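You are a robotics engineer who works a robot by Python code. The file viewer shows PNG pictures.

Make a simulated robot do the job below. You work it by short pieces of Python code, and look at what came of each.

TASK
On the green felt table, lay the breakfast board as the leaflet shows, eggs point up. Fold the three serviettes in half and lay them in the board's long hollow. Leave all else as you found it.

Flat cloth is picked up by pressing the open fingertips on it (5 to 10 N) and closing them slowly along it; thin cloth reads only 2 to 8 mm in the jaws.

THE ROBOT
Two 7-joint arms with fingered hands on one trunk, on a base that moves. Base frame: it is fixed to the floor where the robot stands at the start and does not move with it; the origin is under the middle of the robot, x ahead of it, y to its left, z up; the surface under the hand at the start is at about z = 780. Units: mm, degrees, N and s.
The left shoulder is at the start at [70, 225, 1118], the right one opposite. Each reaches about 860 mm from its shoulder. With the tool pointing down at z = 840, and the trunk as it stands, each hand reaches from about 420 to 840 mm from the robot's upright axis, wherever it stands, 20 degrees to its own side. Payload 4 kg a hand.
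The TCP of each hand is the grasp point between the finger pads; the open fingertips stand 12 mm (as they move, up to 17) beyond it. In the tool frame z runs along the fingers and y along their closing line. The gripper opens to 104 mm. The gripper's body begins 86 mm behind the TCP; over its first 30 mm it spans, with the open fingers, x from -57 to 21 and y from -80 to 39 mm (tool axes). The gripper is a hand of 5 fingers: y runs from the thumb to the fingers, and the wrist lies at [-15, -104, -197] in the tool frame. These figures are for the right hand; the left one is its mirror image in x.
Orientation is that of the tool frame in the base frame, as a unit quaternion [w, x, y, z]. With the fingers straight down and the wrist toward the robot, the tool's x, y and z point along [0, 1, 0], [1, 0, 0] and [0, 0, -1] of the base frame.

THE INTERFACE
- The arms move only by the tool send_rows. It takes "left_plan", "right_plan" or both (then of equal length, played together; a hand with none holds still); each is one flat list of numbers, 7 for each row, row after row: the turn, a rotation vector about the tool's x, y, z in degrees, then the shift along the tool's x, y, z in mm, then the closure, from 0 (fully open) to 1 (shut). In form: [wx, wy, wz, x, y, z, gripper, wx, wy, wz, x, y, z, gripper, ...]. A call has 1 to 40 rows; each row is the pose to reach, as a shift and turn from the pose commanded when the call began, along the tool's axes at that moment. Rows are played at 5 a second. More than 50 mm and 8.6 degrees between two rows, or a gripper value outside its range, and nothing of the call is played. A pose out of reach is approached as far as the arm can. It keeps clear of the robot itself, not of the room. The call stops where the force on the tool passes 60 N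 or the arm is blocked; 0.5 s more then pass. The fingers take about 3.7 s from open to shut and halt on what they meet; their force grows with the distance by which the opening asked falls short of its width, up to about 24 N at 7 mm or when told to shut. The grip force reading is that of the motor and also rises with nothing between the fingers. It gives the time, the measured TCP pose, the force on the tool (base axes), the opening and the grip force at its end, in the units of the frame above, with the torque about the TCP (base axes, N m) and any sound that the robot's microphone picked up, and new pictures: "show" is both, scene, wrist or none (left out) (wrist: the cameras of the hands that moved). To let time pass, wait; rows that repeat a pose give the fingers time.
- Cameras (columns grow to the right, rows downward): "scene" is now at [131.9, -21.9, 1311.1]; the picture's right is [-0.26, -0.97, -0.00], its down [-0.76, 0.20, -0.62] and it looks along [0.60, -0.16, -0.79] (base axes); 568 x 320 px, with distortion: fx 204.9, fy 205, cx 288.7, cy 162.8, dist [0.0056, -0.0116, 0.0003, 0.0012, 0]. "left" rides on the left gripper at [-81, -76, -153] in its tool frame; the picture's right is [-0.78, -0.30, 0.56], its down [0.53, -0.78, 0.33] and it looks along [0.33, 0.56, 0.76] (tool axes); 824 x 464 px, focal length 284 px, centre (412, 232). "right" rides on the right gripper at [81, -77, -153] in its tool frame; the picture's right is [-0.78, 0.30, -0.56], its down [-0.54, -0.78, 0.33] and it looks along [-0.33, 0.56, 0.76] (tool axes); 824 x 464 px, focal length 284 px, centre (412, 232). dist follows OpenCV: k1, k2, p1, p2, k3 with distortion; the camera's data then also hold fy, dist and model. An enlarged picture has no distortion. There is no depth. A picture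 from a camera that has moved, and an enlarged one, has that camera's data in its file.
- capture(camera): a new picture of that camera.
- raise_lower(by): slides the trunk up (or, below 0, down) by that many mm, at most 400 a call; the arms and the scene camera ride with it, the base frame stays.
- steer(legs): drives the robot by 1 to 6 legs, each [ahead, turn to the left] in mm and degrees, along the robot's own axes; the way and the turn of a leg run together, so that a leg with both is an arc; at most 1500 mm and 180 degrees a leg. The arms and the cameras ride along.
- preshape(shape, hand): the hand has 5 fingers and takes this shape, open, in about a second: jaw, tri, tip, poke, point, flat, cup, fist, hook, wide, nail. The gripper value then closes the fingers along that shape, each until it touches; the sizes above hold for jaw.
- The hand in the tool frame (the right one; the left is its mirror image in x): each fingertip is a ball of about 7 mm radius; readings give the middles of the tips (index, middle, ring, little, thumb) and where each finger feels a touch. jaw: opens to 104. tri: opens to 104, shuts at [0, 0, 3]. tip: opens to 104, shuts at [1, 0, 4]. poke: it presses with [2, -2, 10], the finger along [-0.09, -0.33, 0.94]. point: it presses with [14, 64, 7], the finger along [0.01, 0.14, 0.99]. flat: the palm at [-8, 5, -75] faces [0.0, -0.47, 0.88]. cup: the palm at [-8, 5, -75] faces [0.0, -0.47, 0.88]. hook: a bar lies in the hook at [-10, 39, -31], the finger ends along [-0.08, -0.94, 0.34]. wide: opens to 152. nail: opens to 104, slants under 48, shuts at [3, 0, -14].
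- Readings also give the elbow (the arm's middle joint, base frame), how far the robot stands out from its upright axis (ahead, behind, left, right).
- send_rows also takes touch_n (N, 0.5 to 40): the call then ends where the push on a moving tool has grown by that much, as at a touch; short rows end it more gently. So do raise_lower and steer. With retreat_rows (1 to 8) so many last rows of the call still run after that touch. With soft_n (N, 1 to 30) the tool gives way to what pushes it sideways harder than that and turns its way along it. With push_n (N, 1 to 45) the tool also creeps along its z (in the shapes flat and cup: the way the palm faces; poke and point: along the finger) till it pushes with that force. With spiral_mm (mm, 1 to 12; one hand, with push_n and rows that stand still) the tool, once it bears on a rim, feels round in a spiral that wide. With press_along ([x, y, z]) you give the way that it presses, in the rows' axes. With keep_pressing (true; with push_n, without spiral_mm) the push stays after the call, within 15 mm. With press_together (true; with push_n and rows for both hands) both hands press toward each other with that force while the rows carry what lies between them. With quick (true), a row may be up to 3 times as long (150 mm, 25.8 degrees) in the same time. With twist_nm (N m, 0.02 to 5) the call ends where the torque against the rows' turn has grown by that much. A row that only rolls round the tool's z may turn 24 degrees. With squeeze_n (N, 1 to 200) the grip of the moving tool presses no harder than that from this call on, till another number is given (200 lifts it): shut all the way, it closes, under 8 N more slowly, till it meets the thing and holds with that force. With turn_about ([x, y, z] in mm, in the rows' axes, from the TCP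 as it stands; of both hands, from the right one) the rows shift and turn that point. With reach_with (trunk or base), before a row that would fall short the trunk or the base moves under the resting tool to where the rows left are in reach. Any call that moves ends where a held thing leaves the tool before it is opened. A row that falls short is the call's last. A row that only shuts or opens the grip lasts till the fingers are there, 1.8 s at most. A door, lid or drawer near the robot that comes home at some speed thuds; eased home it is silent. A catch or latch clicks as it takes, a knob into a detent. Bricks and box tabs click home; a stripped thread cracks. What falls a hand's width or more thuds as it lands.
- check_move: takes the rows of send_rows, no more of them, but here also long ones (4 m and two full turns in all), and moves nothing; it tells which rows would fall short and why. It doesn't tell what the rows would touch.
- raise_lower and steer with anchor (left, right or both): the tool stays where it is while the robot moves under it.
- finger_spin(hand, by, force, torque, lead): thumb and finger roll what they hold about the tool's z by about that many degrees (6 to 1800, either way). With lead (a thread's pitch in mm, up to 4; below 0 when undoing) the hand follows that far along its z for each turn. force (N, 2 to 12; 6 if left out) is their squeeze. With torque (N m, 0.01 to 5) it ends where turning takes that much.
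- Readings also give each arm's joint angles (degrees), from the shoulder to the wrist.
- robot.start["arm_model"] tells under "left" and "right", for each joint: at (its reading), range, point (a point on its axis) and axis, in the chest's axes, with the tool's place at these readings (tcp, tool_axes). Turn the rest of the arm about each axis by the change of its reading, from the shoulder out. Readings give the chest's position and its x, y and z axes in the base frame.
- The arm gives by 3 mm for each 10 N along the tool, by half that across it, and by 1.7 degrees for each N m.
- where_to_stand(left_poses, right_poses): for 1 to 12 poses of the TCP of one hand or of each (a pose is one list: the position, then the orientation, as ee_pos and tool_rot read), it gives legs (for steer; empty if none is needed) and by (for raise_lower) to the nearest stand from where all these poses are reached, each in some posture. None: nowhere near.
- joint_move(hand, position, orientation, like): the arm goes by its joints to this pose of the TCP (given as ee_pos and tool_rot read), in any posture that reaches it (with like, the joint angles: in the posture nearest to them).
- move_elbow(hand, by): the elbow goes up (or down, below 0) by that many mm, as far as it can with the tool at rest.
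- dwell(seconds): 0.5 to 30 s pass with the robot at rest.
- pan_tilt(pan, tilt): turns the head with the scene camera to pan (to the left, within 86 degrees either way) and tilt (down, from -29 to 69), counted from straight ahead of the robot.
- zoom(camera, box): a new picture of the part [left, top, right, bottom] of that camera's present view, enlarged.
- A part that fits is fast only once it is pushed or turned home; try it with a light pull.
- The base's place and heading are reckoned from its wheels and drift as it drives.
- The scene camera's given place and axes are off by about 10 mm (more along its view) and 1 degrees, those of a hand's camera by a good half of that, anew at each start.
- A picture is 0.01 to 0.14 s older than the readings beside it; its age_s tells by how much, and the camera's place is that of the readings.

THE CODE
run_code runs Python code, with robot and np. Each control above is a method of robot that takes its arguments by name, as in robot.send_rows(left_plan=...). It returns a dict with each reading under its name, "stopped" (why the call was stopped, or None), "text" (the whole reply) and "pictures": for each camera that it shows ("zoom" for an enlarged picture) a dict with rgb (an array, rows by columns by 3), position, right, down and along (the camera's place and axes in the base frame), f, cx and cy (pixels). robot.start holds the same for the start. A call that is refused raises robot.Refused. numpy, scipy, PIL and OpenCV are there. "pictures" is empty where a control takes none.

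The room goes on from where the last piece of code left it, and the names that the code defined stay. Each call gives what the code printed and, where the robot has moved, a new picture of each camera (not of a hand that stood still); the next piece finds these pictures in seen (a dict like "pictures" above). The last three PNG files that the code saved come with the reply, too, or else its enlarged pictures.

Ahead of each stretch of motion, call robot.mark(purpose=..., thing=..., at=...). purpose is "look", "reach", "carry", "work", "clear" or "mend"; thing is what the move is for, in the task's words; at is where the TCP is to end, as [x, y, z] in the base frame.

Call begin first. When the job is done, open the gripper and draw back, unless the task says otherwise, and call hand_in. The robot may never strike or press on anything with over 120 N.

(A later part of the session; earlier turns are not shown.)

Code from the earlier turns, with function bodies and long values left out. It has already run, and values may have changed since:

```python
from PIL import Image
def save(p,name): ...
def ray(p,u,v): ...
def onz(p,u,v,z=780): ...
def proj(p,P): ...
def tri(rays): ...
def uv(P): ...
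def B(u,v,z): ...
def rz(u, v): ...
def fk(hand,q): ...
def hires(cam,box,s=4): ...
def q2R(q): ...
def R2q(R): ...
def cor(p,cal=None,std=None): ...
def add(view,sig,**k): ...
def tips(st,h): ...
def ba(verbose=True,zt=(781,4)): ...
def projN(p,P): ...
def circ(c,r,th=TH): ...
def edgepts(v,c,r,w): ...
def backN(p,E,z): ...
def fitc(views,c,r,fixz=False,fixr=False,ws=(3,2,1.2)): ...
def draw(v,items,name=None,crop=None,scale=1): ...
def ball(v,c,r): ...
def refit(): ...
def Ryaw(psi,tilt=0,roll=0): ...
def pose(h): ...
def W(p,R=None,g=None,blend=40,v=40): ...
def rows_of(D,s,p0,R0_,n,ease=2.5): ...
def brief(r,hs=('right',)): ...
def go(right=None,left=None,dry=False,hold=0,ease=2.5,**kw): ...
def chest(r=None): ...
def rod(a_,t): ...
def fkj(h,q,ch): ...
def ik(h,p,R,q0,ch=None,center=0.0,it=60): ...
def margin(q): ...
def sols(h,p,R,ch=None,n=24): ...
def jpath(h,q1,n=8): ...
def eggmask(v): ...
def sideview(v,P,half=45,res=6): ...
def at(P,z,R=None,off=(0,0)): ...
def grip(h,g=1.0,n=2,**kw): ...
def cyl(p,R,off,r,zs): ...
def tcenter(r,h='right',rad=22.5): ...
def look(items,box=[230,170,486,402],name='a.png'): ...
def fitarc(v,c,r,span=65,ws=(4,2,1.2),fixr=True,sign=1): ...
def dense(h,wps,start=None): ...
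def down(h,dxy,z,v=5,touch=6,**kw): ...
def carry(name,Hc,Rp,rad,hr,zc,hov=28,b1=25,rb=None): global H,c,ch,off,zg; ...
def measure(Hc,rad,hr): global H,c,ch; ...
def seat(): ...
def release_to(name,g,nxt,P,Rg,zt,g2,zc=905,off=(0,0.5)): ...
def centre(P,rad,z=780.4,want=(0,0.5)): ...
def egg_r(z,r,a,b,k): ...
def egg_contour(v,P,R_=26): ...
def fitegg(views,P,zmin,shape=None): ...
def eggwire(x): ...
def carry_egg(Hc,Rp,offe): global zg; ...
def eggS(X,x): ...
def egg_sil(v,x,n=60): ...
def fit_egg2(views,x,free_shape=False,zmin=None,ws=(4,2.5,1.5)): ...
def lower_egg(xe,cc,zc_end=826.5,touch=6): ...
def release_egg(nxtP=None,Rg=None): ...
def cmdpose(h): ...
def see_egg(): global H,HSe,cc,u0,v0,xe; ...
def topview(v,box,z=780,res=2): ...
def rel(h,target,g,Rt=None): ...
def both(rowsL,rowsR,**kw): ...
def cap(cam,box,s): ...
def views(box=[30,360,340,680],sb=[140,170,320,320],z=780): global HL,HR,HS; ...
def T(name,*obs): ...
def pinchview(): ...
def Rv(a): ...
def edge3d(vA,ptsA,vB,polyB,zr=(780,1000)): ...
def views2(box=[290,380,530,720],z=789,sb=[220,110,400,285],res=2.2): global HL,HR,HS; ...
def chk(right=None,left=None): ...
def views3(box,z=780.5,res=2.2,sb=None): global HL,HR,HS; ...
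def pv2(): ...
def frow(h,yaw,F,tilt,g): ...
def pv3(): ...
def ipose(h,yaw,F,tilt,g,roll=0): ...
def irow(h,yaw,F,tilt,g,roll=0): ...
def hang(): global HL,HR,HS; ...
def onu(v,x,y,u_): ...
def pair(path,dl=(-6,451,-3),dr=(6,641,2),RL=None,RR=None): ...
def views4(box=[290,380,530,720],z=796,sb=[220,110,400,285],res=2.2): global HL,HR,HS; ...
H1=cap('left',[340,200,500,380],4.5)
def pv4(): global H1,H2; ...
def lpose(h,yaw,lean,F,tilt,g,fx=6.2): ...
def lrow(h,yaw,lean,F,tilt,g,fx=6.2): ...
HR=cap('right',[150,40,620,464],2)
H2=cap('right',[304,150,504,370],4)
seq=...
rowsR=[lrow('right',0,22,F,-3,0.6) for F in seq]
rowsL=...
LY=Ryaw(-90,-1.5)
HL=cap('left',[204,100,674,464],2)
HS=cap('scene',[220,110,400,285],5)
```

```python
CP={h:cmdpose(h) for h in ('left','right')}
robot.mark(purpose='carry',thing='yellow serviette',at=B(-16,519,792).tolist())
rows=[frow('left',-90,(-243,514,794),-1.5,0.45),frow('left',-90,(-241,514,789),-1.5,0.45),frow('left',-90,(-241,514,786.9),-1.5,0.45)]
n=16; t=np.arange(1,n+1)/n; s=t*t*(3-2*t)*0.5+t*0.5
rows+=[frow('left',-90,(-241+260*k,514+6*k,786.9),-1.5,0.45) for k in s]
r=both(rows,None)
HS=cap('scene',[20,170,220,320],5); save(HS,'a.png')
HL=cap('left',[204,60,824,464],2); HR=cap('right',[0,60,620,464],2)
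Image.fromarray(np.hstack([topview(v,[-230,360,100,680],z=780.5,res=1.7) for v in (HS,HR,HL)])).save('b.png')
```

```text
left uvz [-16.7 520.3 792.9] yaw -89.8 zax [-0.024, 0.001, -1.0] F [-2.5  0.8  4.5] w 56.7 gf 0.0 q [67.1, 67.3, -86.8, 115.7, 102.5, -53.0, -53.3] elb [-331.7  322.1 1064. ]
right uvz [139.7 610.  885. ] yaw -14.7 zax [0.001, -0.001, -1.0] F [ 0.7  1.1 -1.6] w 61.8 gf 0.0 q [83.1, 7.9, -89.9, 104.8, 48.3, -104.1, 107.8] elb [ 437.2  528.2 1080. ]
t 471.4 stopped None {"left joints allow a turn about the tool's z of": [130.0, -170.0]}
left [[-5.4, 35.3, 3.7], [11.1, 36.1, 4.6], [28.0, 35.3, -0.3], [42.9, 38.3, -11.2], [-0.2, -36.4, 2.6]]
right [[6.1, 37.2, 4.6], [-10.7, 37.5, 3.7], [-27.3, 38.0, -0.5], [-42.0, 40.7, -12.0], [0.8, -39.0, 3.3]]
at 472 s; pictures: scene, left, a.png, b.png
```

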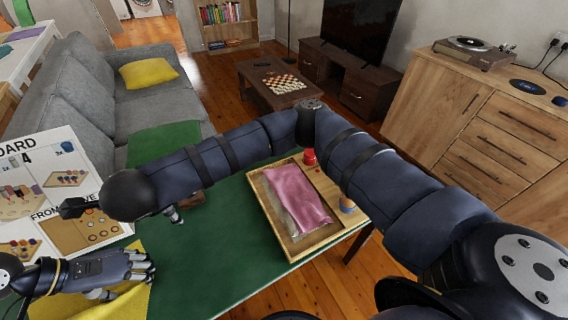

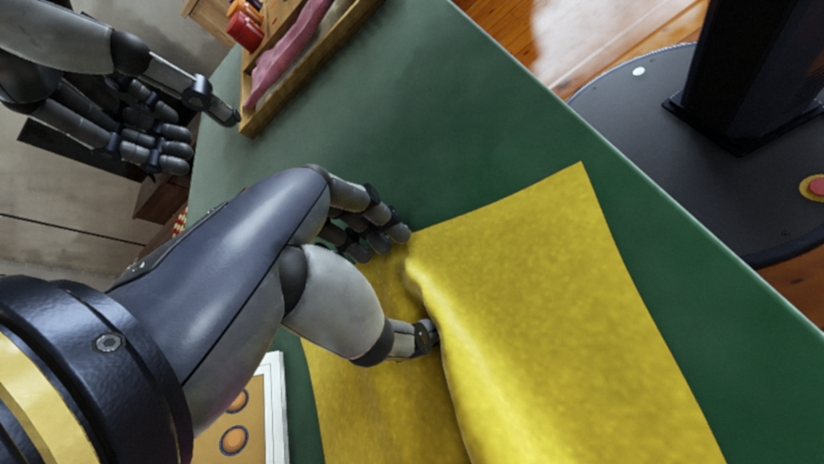

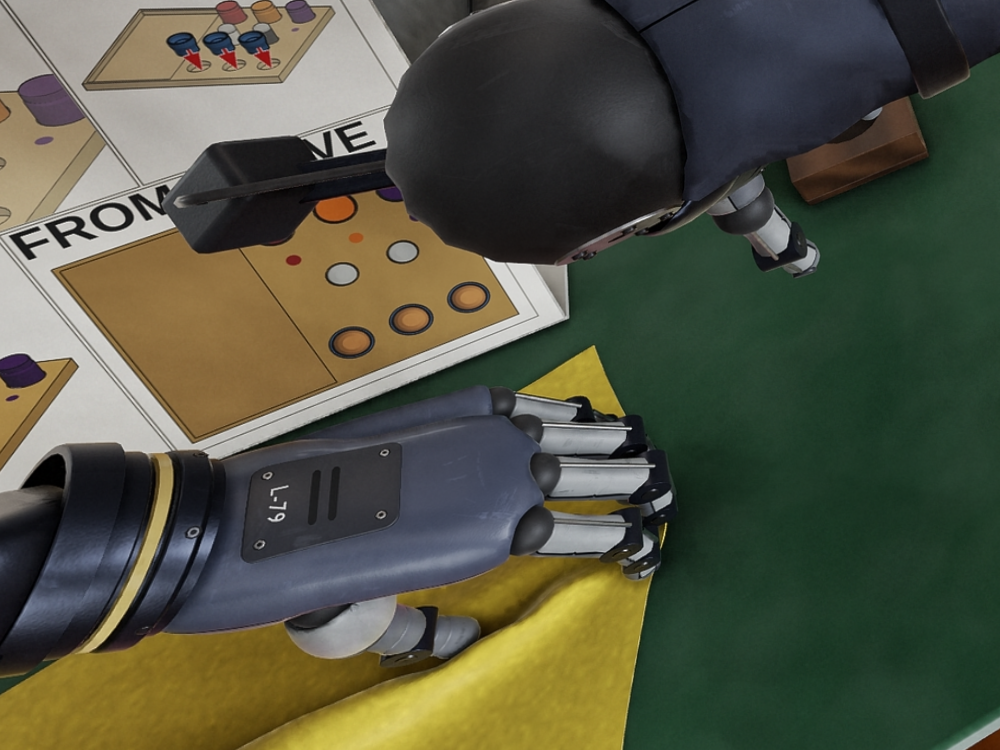

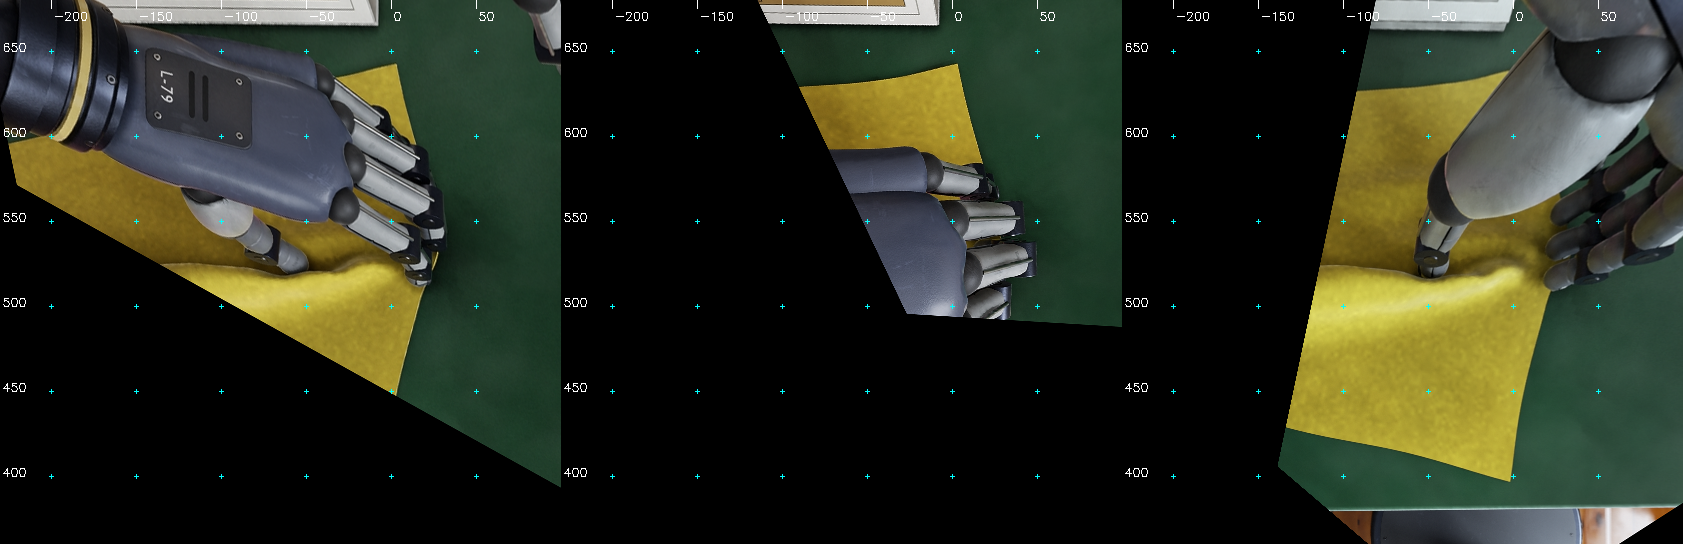

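```python
robot.mark(purpose='reach',thing='yellow serviette corners',at=B(-45,410,803).tolist())
YL,YR=-92,-12
pL,RL_=ipose('left',YL,(-6.5,403.6,798),-2.5,0.4,8); pR,RR_=ipose('right',YR,(-1.5,635.4,798),-2.5,0.4,4)
pL2,_=ipose('left',YL,(-31,420,787),-2.5,0.4,8); pR2,_=ipose('right',YR,(-18,610,787),-2.5,0.4,4)
up=lambda z:np.array([0,0,z])
Lw=[W(B(-16,516,822),blend=15,v=20),W(pL+up(22),RL_,0.4,blend=15,v=25),W(pL,RL_,0.4,v=16)]
Rw=[W(B(60,603,865),blend=30,v=20),W(pR+up(30),RR_,0.4,blend=18,v=25),W(pR,RR_,0.4,v=16)]
c=chk(left=Lw+[W(pL2,v=8)],right=Rw+[W(pR2,v=8)])
if 'every row' in c['text']:
    r=go(left=Lw,right=Rw)
    for h in ('left','right'): print(h,[uv(t) for t in tips(r,h)])
    views3([-130,370,60,680],res=2.4)
```

```text
15 right hand would fall short: row 12, 13, 14, 15 (row 12: the arm would meet the robot's body; short by 4.0 mm and 0.0 degrees; no clear posture reaches the last pose from here; it does with the tool turned by [14.0, 5.0, -1.0] degrees about the base axes; with reach_with the robot looks for a place from which the rows are in reach)
at 472 s; pictures: scene
```

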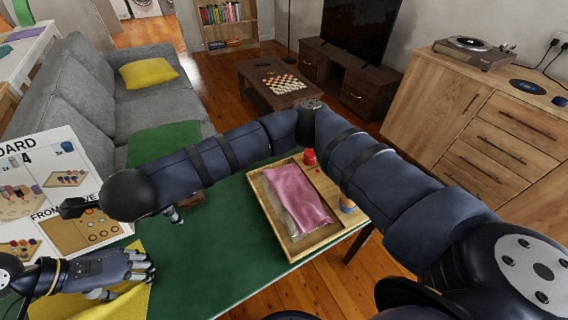

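```python
for YL,YR,du in [(-92,0,0),(-92,8,0),(-92,15,0),(-80,-12,0),(-92,-12,30),(-92,-12,50),(-100,-20,60)]:
    pL,RL_=ipose('left',YL,(-6.5+du,403.6,798),-2.5,0.4,8); pR,RR_=ipose('right',YR,(-1.5+du,635.4,798),-2.5,0.4,4)
    pL2,_=ipose('left',YL,(-31+du,420,787),-2.5,0.4,8); pR2,_=ipose('right',YR,(-18+du,610,787),-2.5,0.4,4)
    Lw=[W(B(-16,516,822),blend=15,v=20),W(pL+up(22),RL_,0.4,blend=15,v=25),W(pL,RL_,0.4,v=16)]
    Rw=[W(B(60,603,865),blend=30,v=20),W(pR+up(30),RR_,0.4,blend=18,v=25),W(pR,RR_,0.4,v=16)]
    print(YL,YR,du); c=chk(left=Lw+[W(pL2,v=8)],right=Rw+[W(pR2,v=8)])
```

```text
-92 0 0
15 every row is in reach
-92 8 0
15 every row is in reach
-92 15 0
16 every row is in reach
-80 -12 0
15 left hand would fall short: row 9 (row 9: joint 4 at its end (1 is at the shoulder); short by 7.0 mm and 1.0 degrees; another posture of the arm reaches the last pose; with reach_with the robot looks for a place from which the rows are in reach) | right hand would fall short: row 12, 13, 14, 15 (row 12: the arm would meet the robot's body; short by 4.0 mm and 0.0 degrees; no clear posture reaches the last pose from here; it does with the tool turned by [14.0, 5.0, -1.0] degrees about the base axes; with reach_with the robot looks for a place from which the rows are in reach)
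-92 -12 30
14 every row is in reach
-92 -12 50
14 every row is in reach
-100 -20 60
14 every row is in reach
at 472 s; pictures: scene
```

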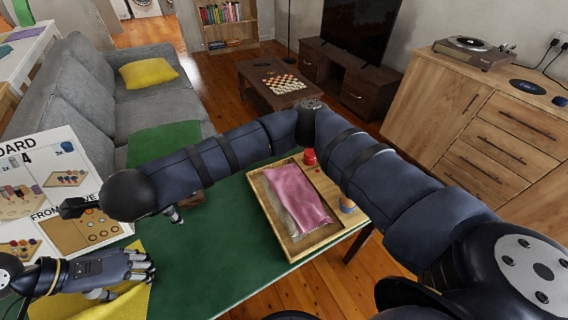

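```python
YL,YR=-94,0
pL,RL_=ipose('left',YL,(-6.5,403.6,798),-2.5,0.4,8); pR,RR_=ipose('right',YR,(-1.5,635.4,798),-2.5,0.4,5)
Lw=[W(B(-16,516,826),blend=15,v=20),W(pL+up(26),RL_,0.4,blend=15,v=25),W(pL,RL_,0.4,v=16)]
Rw=[W(B(60,603,865),blend=30,v=20),W(pR+up(30),RR_,0.4,blend=18,v=25),W(pR,RR_,0.4,v=16)]
r=go(left=Lw,right=Rw)
for h in ('left','right'): print(h,[uv(t) for t in tips(r,h)])
views3([-130,370,60,680],res=2.6)
```

```text
right uvz [  4.3 597.4 804.2] yaw -0.1 zax [0.085, -0.043, -0.995] F [-0.3  0.1 -0.7] w 61.8 gf 0.0 q [72.4, -14.1, -92.7, 77.2, 38.6, -94.0, 90.9] elb [ 312.5  498.9 1023. ]
left uvz [-44.4 411.7 804.4] yaw -93.8 zax [-0.034, 0.139, -0.99] F [1.2 0.1 0.3] w 62.9 gf 0.0 q [61.2, 88.4, -88.8, 138.5, 93.0, -44.1, -57.8] elb [-362.1  211.5 1106. ]
t 474.2 stopped None {"left joints allow a turn about the tool's z of": [50.0, -20.0], "right joints allow a turn about the tool's z of": [10.0, -130.0]}
left [array([ -7.1, 404. , 798.4]), array([ -5.3, 421.1, 800.9]), array([ -4.5, 436.1, 806.7]), array([  0.3, 449. , 819.8]), array([-83.4, 414.1, 803.8])]
right [array([ -1.3, 634.3, 797.5]), array([ 15.4, 634.7, 799.8]), array([ 31.5, 635.4, 805.4]), array([ 45.2, 638.6, 818. ]), array([  3.8, 558.3, 802.5])]
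at 474 s; pictures: scene, right, left, b.png
```

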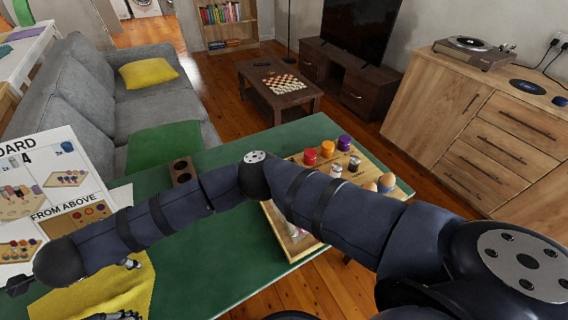

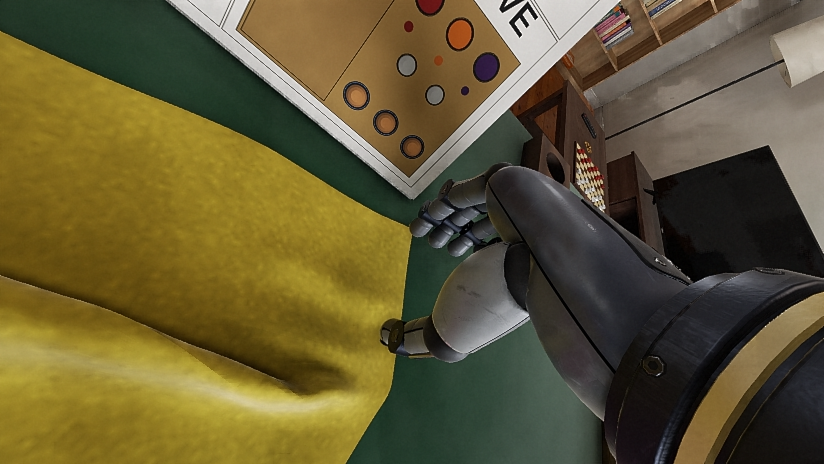

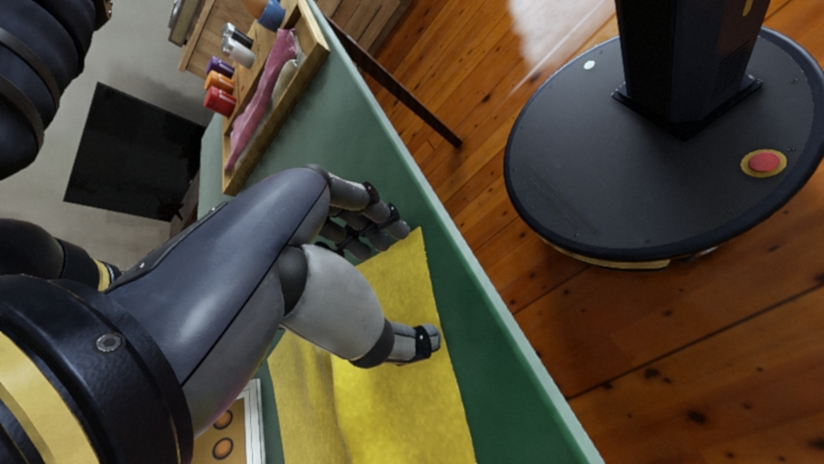

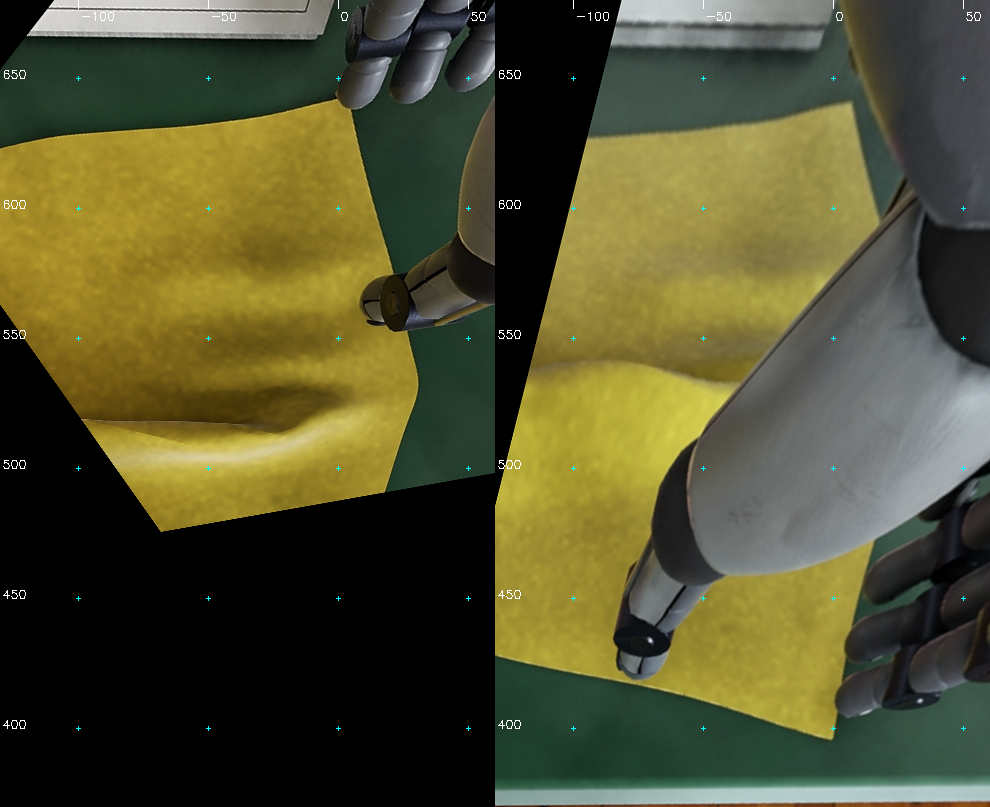

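```python
CP={h:cmdpose(h) for h in ('left','right')}
sL=np.array([-5.8,402.5]); dL=np.array([-0.78,0.62]); sR=np.array([-1.5,636]); dR=np.array([-0.5,-0.866])
seq=[(0,791),(0,787),(3,786.9),(7.5,786.9),(12,786.9),(16.5,786.9),(21,786.9),(25.5,786.9),(29,786.9)]
rowsL=[irow('left',YL,(*(sL+dL*s),z),-2.5,0.4,8) for s,z in seq]
rowsR=[irow('right',YR,(*(sR+dR*s),z),-2.5,0.4,5) for s,z in seq]
r=both(rowsL,rowsR)
def pv5():
    global H1,H2
    H1=cap('left',[334,170,534,400],3.8); H2=cap('right',[290,170,490,400],3.8)
    Image.fromarray(np.hstack([H1['rgb'],H2['rgb']])).save('a.png')
pv5()
for h in ('left','right'): print(h,[uv(t) for t in tips(r,h)])
```

```text
left uvz [-64.6 428.  794.2] yaw -93.8 zax [-0.031, 0.137, -0.99] F [ 2.6 -0.5  3.9] w 62.8 gf 0.1 q [60.4, 88.4, -88.4, 133.1, 98.5, -44.4, -65.6] elb [-362.3  212.5 1105. ]
right uvz [-10.8 573.2 793.8] yaw -0.2 zax [0.083, -0.036, -0.996] F [0.5 3.6 3.6] w 61.4 gf 0.0 q [70.3, -17.1, -93.9, 76.8, 36.9, -95.4, 93.4] elb [ 296.4  489.4 1014. ]
t 476.5 stopped None {'left_touch': [[-10.3, 39.9, 11.8], None, None, None, None], 'right_touch': [[10.5, 40.5, 11.4], None, None, None, None], "left joints allow a turn about the tool's z of": [50.0, -30.0], "right joints allow a turn about the tool's z of": [0.0, -130.0]}
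left [[-6.1, 37.3, 4.4], [11.5, 38.5, 3.5], [27.2, 38.1, -0.2], [42.1, 41.4, -11.6], [-0.5, -39.0, 2.2]]
right [[6.2, 38.1, 3.8], [-10.7, 37.5, 3.7], [-27.3, 38.0, -0.5], [-42.0, 40.7, -12.0], [0.8, -39.0, 3.3]]
left [array([-27.9, 420.1, 787.5]), array([-25.5, 437.3, 790.7]), array([-24.7, 452.3, 796.5]), array([-20. , 465.3, 809.7]), array([-103.6,  430.3,  793.5])]
right [array([-16.5, 611.2, 788.1]), array([  0.3, 610.6, 789.7]), array([ 16.5, 611.2, 795.2]), array([ 30.2, 614.3, 807.8]), array([-11.5, 534.1, 791.9])]
at 477 s; pictures: scene, right, left, a.png
```

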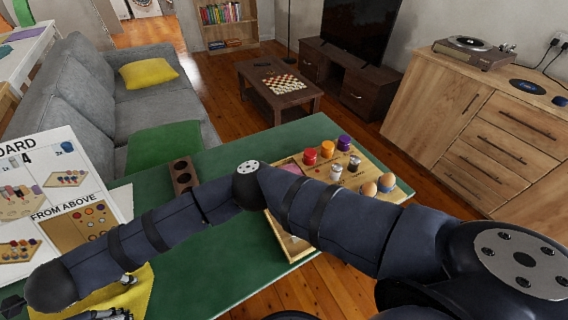

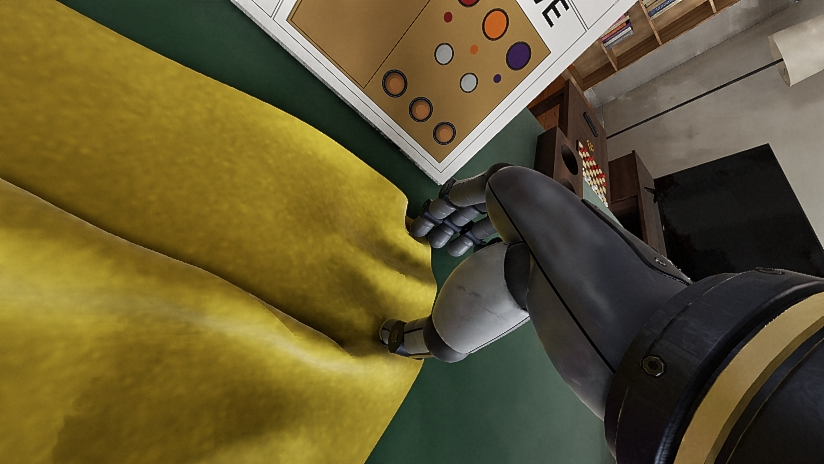

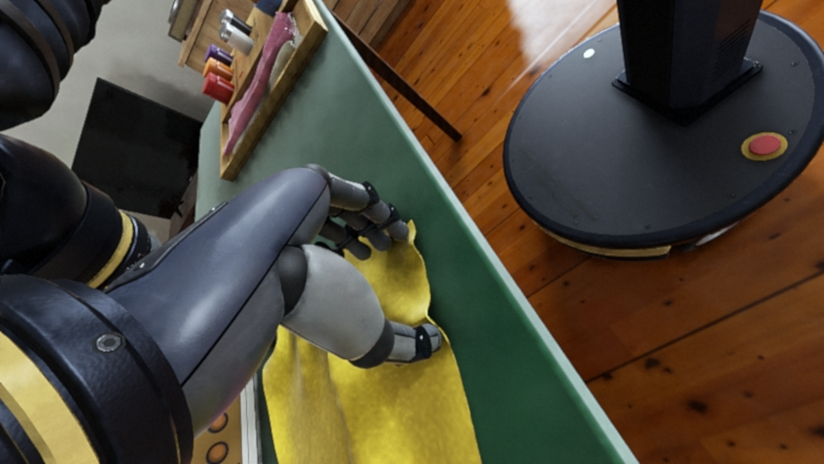

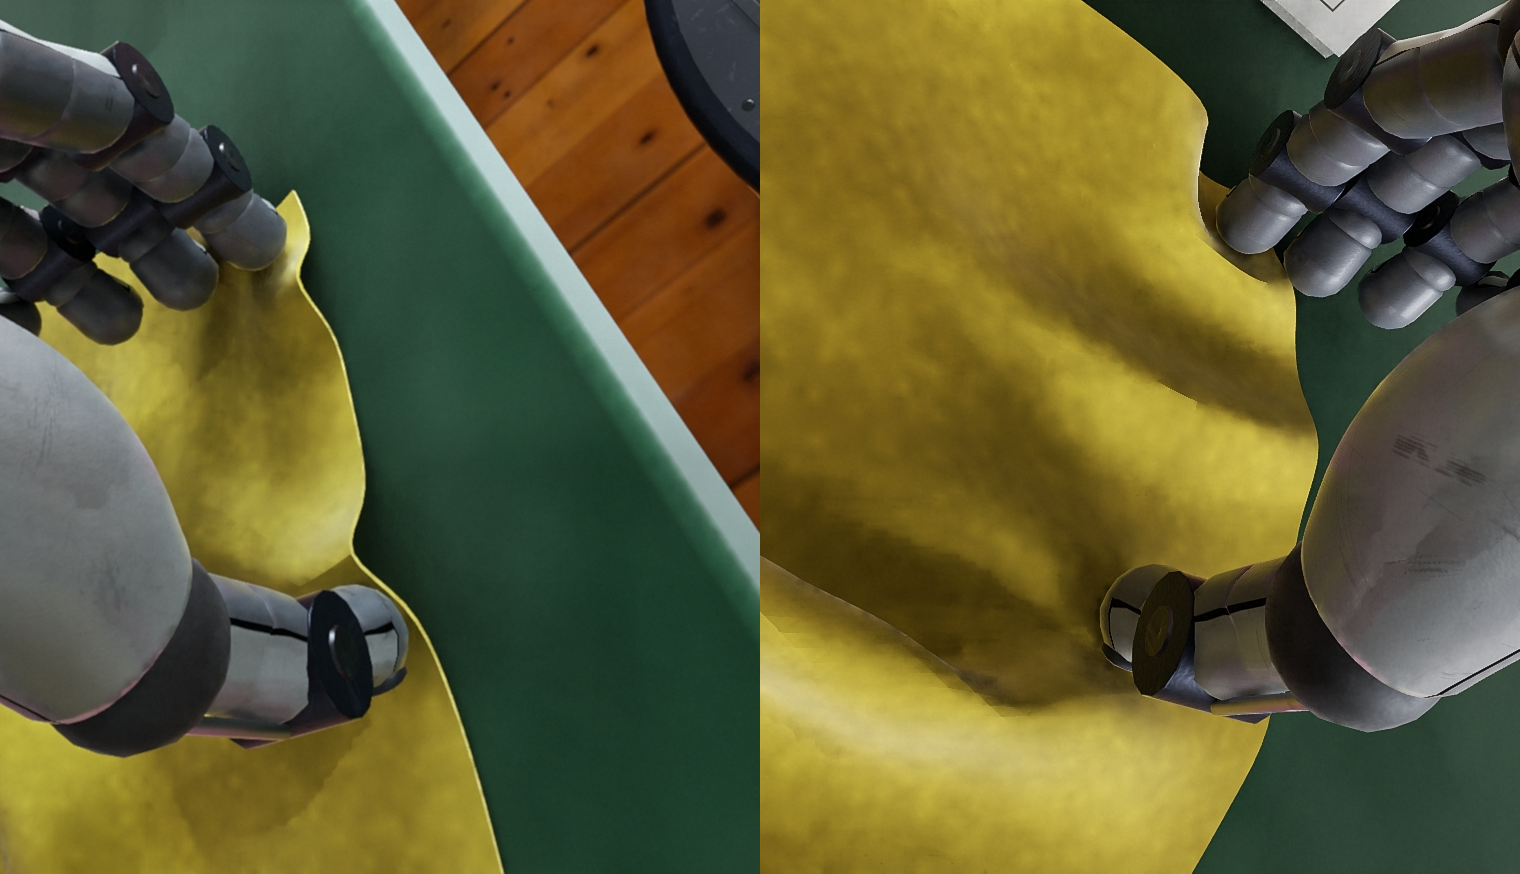

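```python
CP={h:cmdpose(h) for h in ('left','right')}
eL=sL+dL*29; eR=sR+dR*29
d2L=np.array([-0.6,0.8]); d2R=np.array([-0.62,-0.78])
seq=[(0,-7,0.42),(0,-10,0.47),(0,-11,0.53),(0,-12,0.59),(1,-12,0.65),(3,-9,0.70),(6,-4,0.72),(9,-2,0.72)]
rowsL=[irow('left',YL,(*(eL+d2L*s),786.9),t,g,11) for s,t,g in seq]
rowsR=[irow('right',YR+2,(*(eR+d2R*s*0.6),786.9),t,g,5) for s,t,g in seq]
c=robot.check_move(left_plan=sum(rowsL,[]),right_plan=sum(rowsR,[])); print(c['text'].split('\n')[0])
if 'every row' in c['text']:
    r=both(rowsL,rowsR); pv5()
    for h in ('left','right'): print(h,[uv(t) for t in tips(r,h)])
```

```text
every row is in reach
left uvz [-53.6 427.3 797.6] yaw -91.9 zax [-0.196, 0.198, -0.96] F [0.5 1.2 3.4] w 35.5 gf 0.1 q [60.8, 84.4, -87.4, 140.7, 75.4, -49.8, -42.2] elb [-359.3  231.9 1095. ]
right uvz [-10.3 586.2 796.7] yaw 1.1 zax [0.093, -0.205, -0.974] F [-0.5 -1.3  1.7] w 33.5 gf 0.0 q [70.6, -16.9, -88.2, 69.5, 44.7, -92.7, 83.1] elb [ 297.1  490.6 1017. ]
t 477.9 stopped stopped in row 5 (left hand): the held thing left the tool; the commanded pose is now the measured one {'left_touch': [[-9.3, 24.0, 12.1], None, None, None, None], 'right_touch': [[9.8, 22.1, 10.9], None, None, None, None], "left joints allow a turn about the tool's z of": [40.0, -10.0], "right joints allow a turn about the tool's z of": [0.0, -110.0], 'stopped in row 5 (left hand)': 'the held thing left the tool; the commanded pose is now the measured one'}
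left [[-6.2, 23.6, 2.6], [11.1, 24.7, 3.9], [27.5, 25.2, 0.2], [43.2, 28.3, -12.9], [-0.4, -25.7, 3.3]]
right [[6.2, 21.8, 2.7], [-10.7, 24.4, 4.3], [-26.4, 24.1, 1.4], [-42.2, 25.4, -11.8], [0.5, -20.4, 1.4]]
left [array([-31.5, 421. , 789.1]), array([-29.4, 438.1, 790.8]), array([-27. , 453.5, 797.4]), array([-20.3, 466.1, 812.3]), array([-79.4, 428.4, 799.7])]
right [array([-16.6, 606.7, 789. ]), array([  0.3, 609.6, 788.4]), array([ 15.7, 610.5, 792.6]), array([ 30.2, 615.1, 806.6]), array([-10.2, 566. , 799.5])]
at 478 s; pictures: scene, right, left, a.png
```

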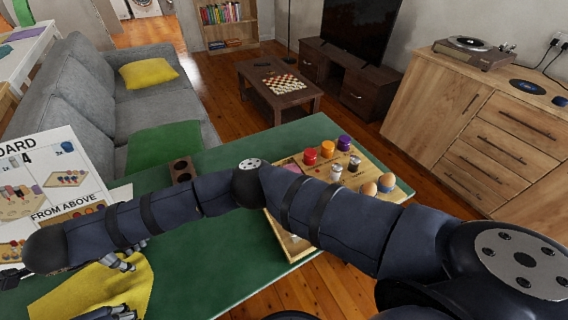

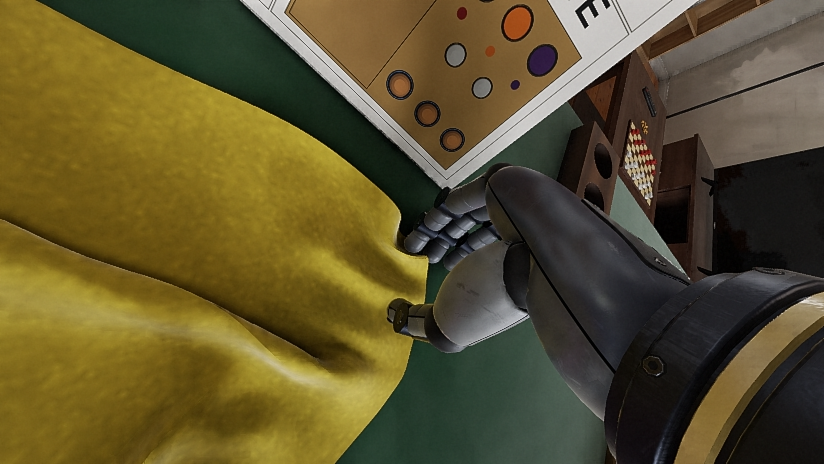

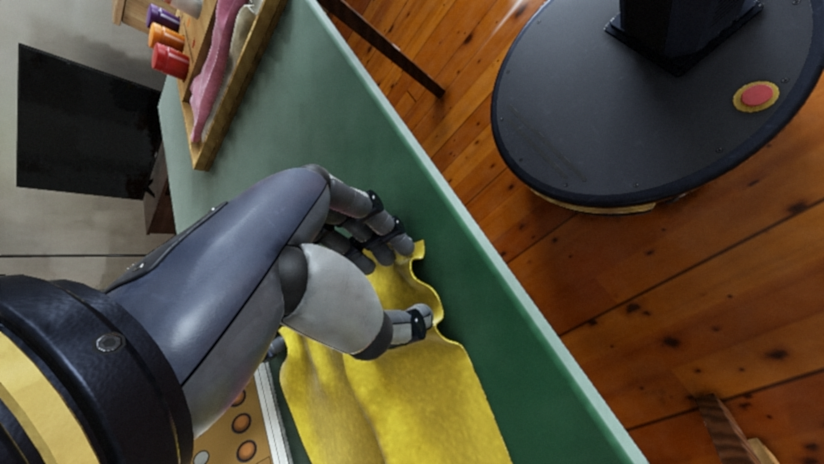

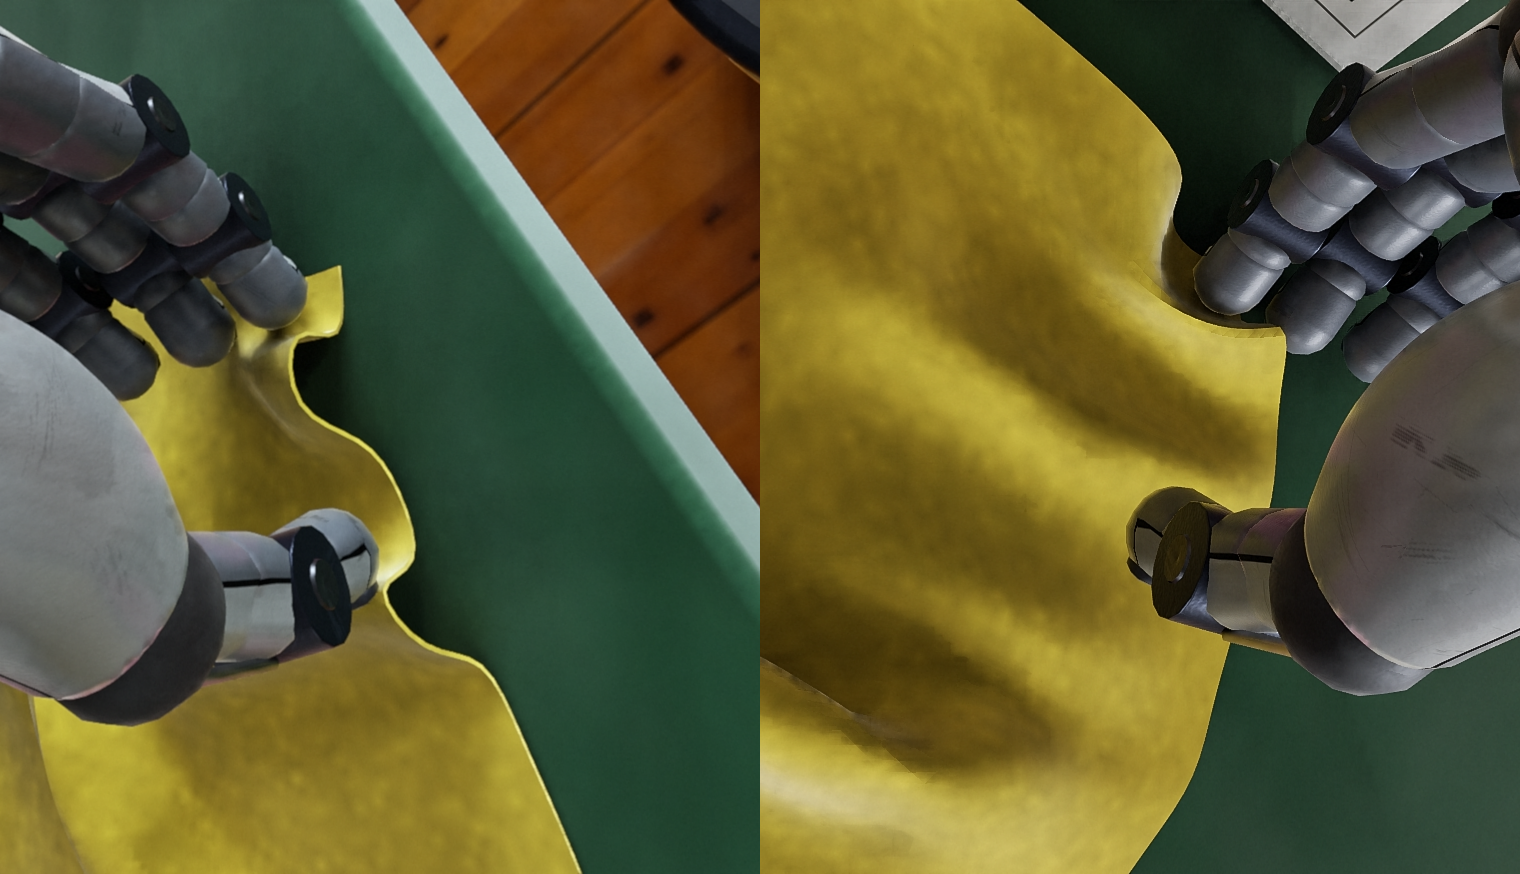

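```python
CP={h:cmdpose(h) for h in ('left','right')}
sqL=[(-32,421.3,787.2,-9,0.69,10),(-33,421.8,787,-6,0.72,9),(-34,422.2,787,-3,0.75,8),(-35,422.4,787,-1.5,0.79,7),(-35.5,422.4,787.2,-1.5,0.83,6),(-36,421.8,787.6,-1.5,0.87,5),(-36.5,421,788,-1.5,0.91,4),(-37.5,420.3,788.2,-1.5,0.95,3),(-38.5,420,788.2,-1.5,1.0,3),(-38.5,420,788.2,-1.5,1.0,3)]
sqR=[(-17,607,787.2,-12,0.72,5),(-17.3,606.5,787,-10,0.76,5),(-17.6,606,787,-6,0.79,4),(-18,605.3,787,-2.5,0.82,4),(-18.3,604.7,787.2,-1.5,0.85,3),(-18.6,604,787.6,-1.5,0.88,3),(-19,603.3,788,-1.5,0.92,2),(-19.3,602.3,788.2,-1.5,0.96,1),(-19.5,601.3,788.2,-1.5,1.0,1),(-19.5,601.3,788.2,-1.5,1.0,1)]
rowsL=[irow('left',-92,(a,b,z),t,g,ro) for a,b,z,t,g,ro in sqL]
rowsR=[irow('right',2,(a,b,z),t,g,ro) for a,b,z,t,g,ro in sqR]
c=robot.check_move(left_plan=sum(rowsL,[]),right_plan=sum(rowsR,[])); print(c['text'].split('\n')[0])
if 'every row' in c['text']:
    r=both(rowsL,rowsR); pv5()
    for h in ('left','right'): print(h,[uv(t) for t in tips(r,h)])
```

```text
every row is in reach
left uvz [-45.1 425.8 793.1] yaw -91.8 zax [-0.022, 0.052, -0.998] F [-0.7  1.2  1.9] w 7.8 gf 14.0 q [59.7, 84.2, -86.9, 132.6, 97.8, -46.6, -57.5] elb [-359.5  232.9 1094. ]
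right uvz [-13.2 594.4 792.8] yaw 2.1 zax [0.024, -0.025, -0.999] F [ 1.7 -0.9  0.3] w 9.8 gf 13.3 q [69.7, -14.4, -92.5, 77.0, 34.8, -90.1, 91.1] elb [ 310.9  493.3 1010. ]
t 480.6 stopped None {"left joints allow a turn about the tool's z of": [50.0, -40.0], "right joints allow a turn about the tool's z of": [10.0, -130.0]}
left [[-6.7, 8.2, 2.0], [10.8, 8.1, 2.4], [27.7, 5.9, -0.2], [42.5, 7.9, -12.3], [0.3, 0.3, -0.7]]
right [[6.8, 12.3, 3.4], [-9.3, 10.7, 2.4], [-26.6, 8.3, -0.5], [-41.4, 11.4, -10.9], [1.0, -1.2, -1.1]]
left [array([-37.1, 419. , 790.6]), array([-36.7, 436.5, 791.1]), array([-38.3, 453.3, 794.6]), array([-35.5, 467.4, 807.4]), array([-44.7, 426.1, 793.8])]
right [array([-20.4, 606.4, 788.9]), array([ -4.2, 605.4, 790.3]), array([ 13.1, 603.7, 793.7]), array([ 27.5, 607.6, 804.3]), array([-14.2, 593.2, 793.9])]
at 481 s; pictures: scene, right, left, a.png
```

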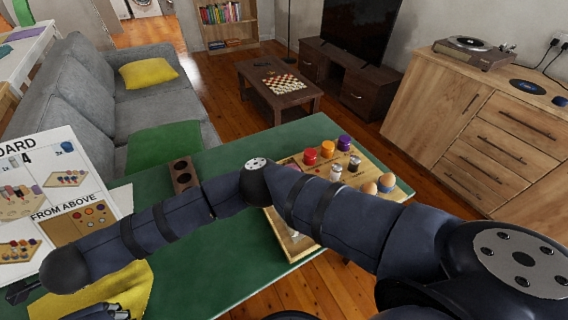

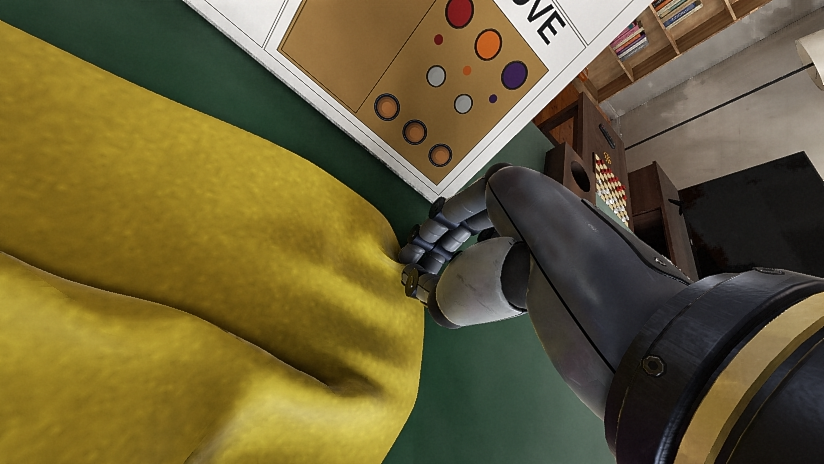

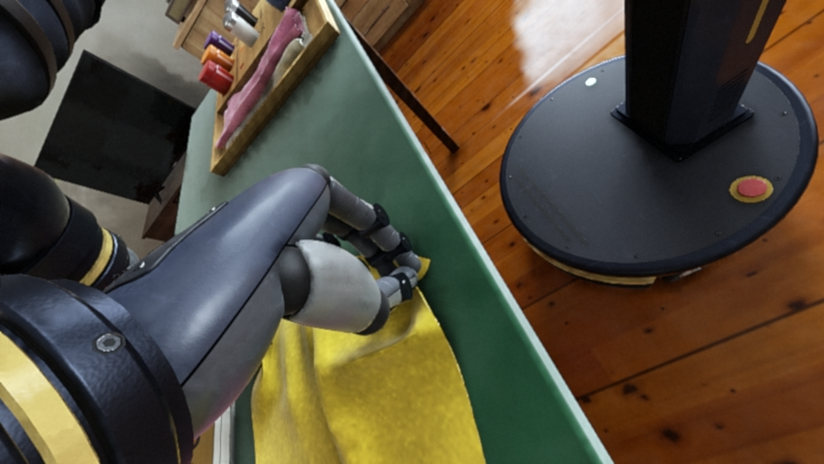

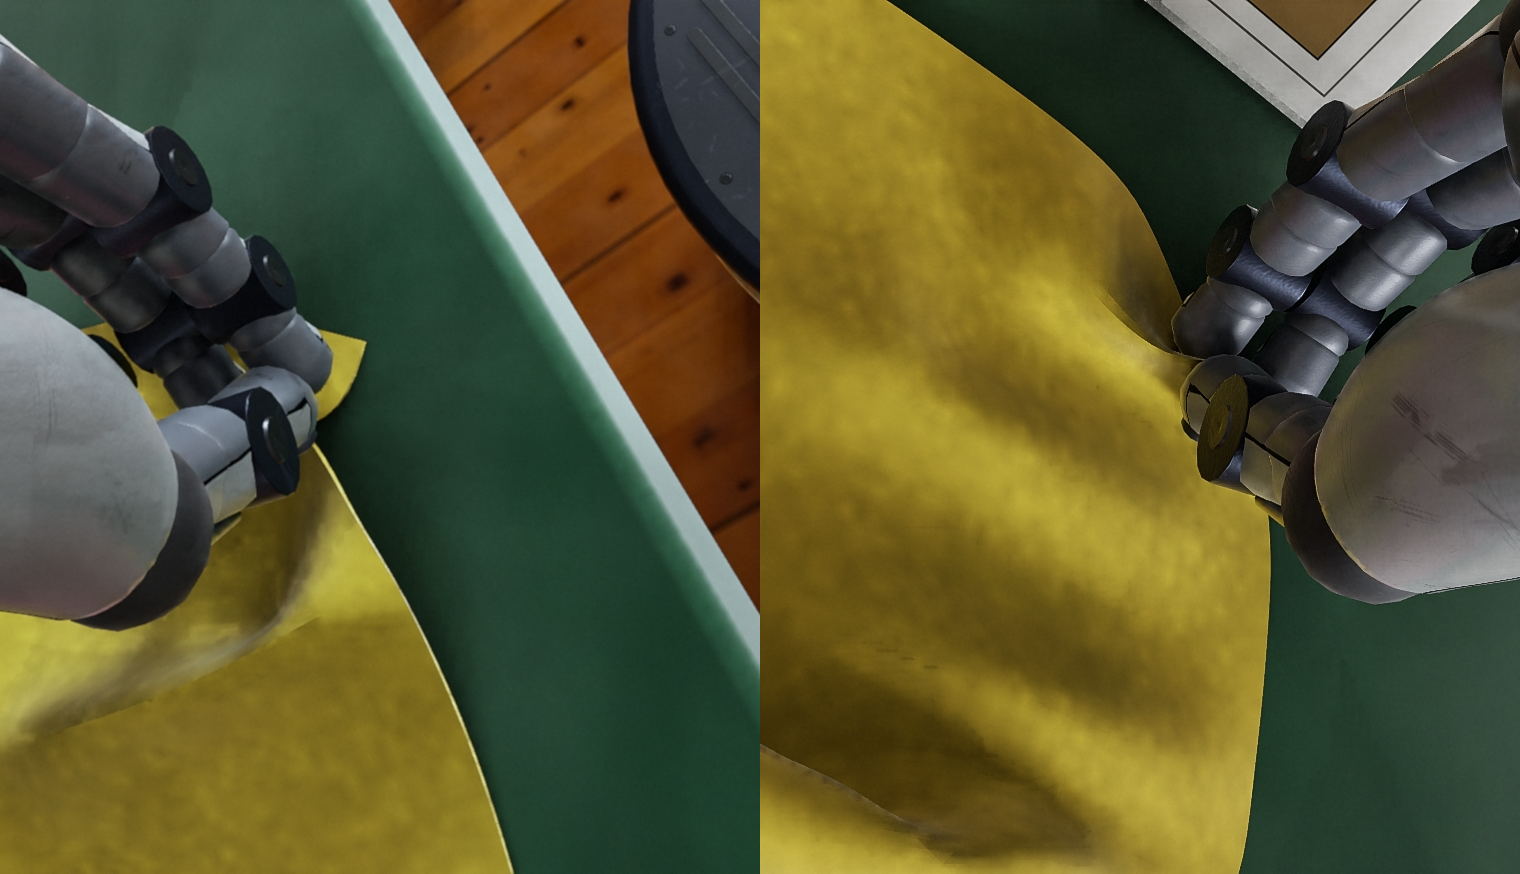

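```python
robot.mark(purpose='carry',thing='yellow serviette',at=B(40,424,856).tolist())
r=go(left=[W(B(-38,425,812),blend=12,v=14),W(B(40,424,856),Ryaw(-90),v=24)],right=[W(B(-9,597,812),blend=12,v=14),W(B(42,612,856),Ryaw(0),v=20)])
print(r['left_gripper_width'],r['right_gripper_width'],r['left_gripper_force'],r['right_gripper_force'])
pv5(); HS=cap('scene',[20,170,220,320],5); save(HS,'b.png')
```

```text
right uvz [ 41.2 612.1 855.2] yaw 0.3 zax [0.003, -0.002, -1.0] F [ 0.5  0.9 -2.4] w 7.4 gf 14.4 q [75.2, -4.5, -87.2, 90.5, 38.3, -96.2, 91.4] elb [ 366.8  516.5 1037. ]
left uvz [ 39.6 424.4 856.4] yaw -90.2 zax [-0.004, 0.001, -1.0] F [0.5 1.2 1.1] w 1.4 gf 13.1 q [66.5, 71.7, -80.5, 140.0, 92.3, -54.1, -29.0] elb [-341.5  300.9 1074. ]
t 482.7 stopped None {"left joints allow a turn about the tool's z of": [30.0, -10.0], "right joints allow a turn about the tool's z of": [50.0, -160.0]}
1.4 7.4 13.1 14.4
at 483 s; pictures: scene, right, left, a.png, b.png
```

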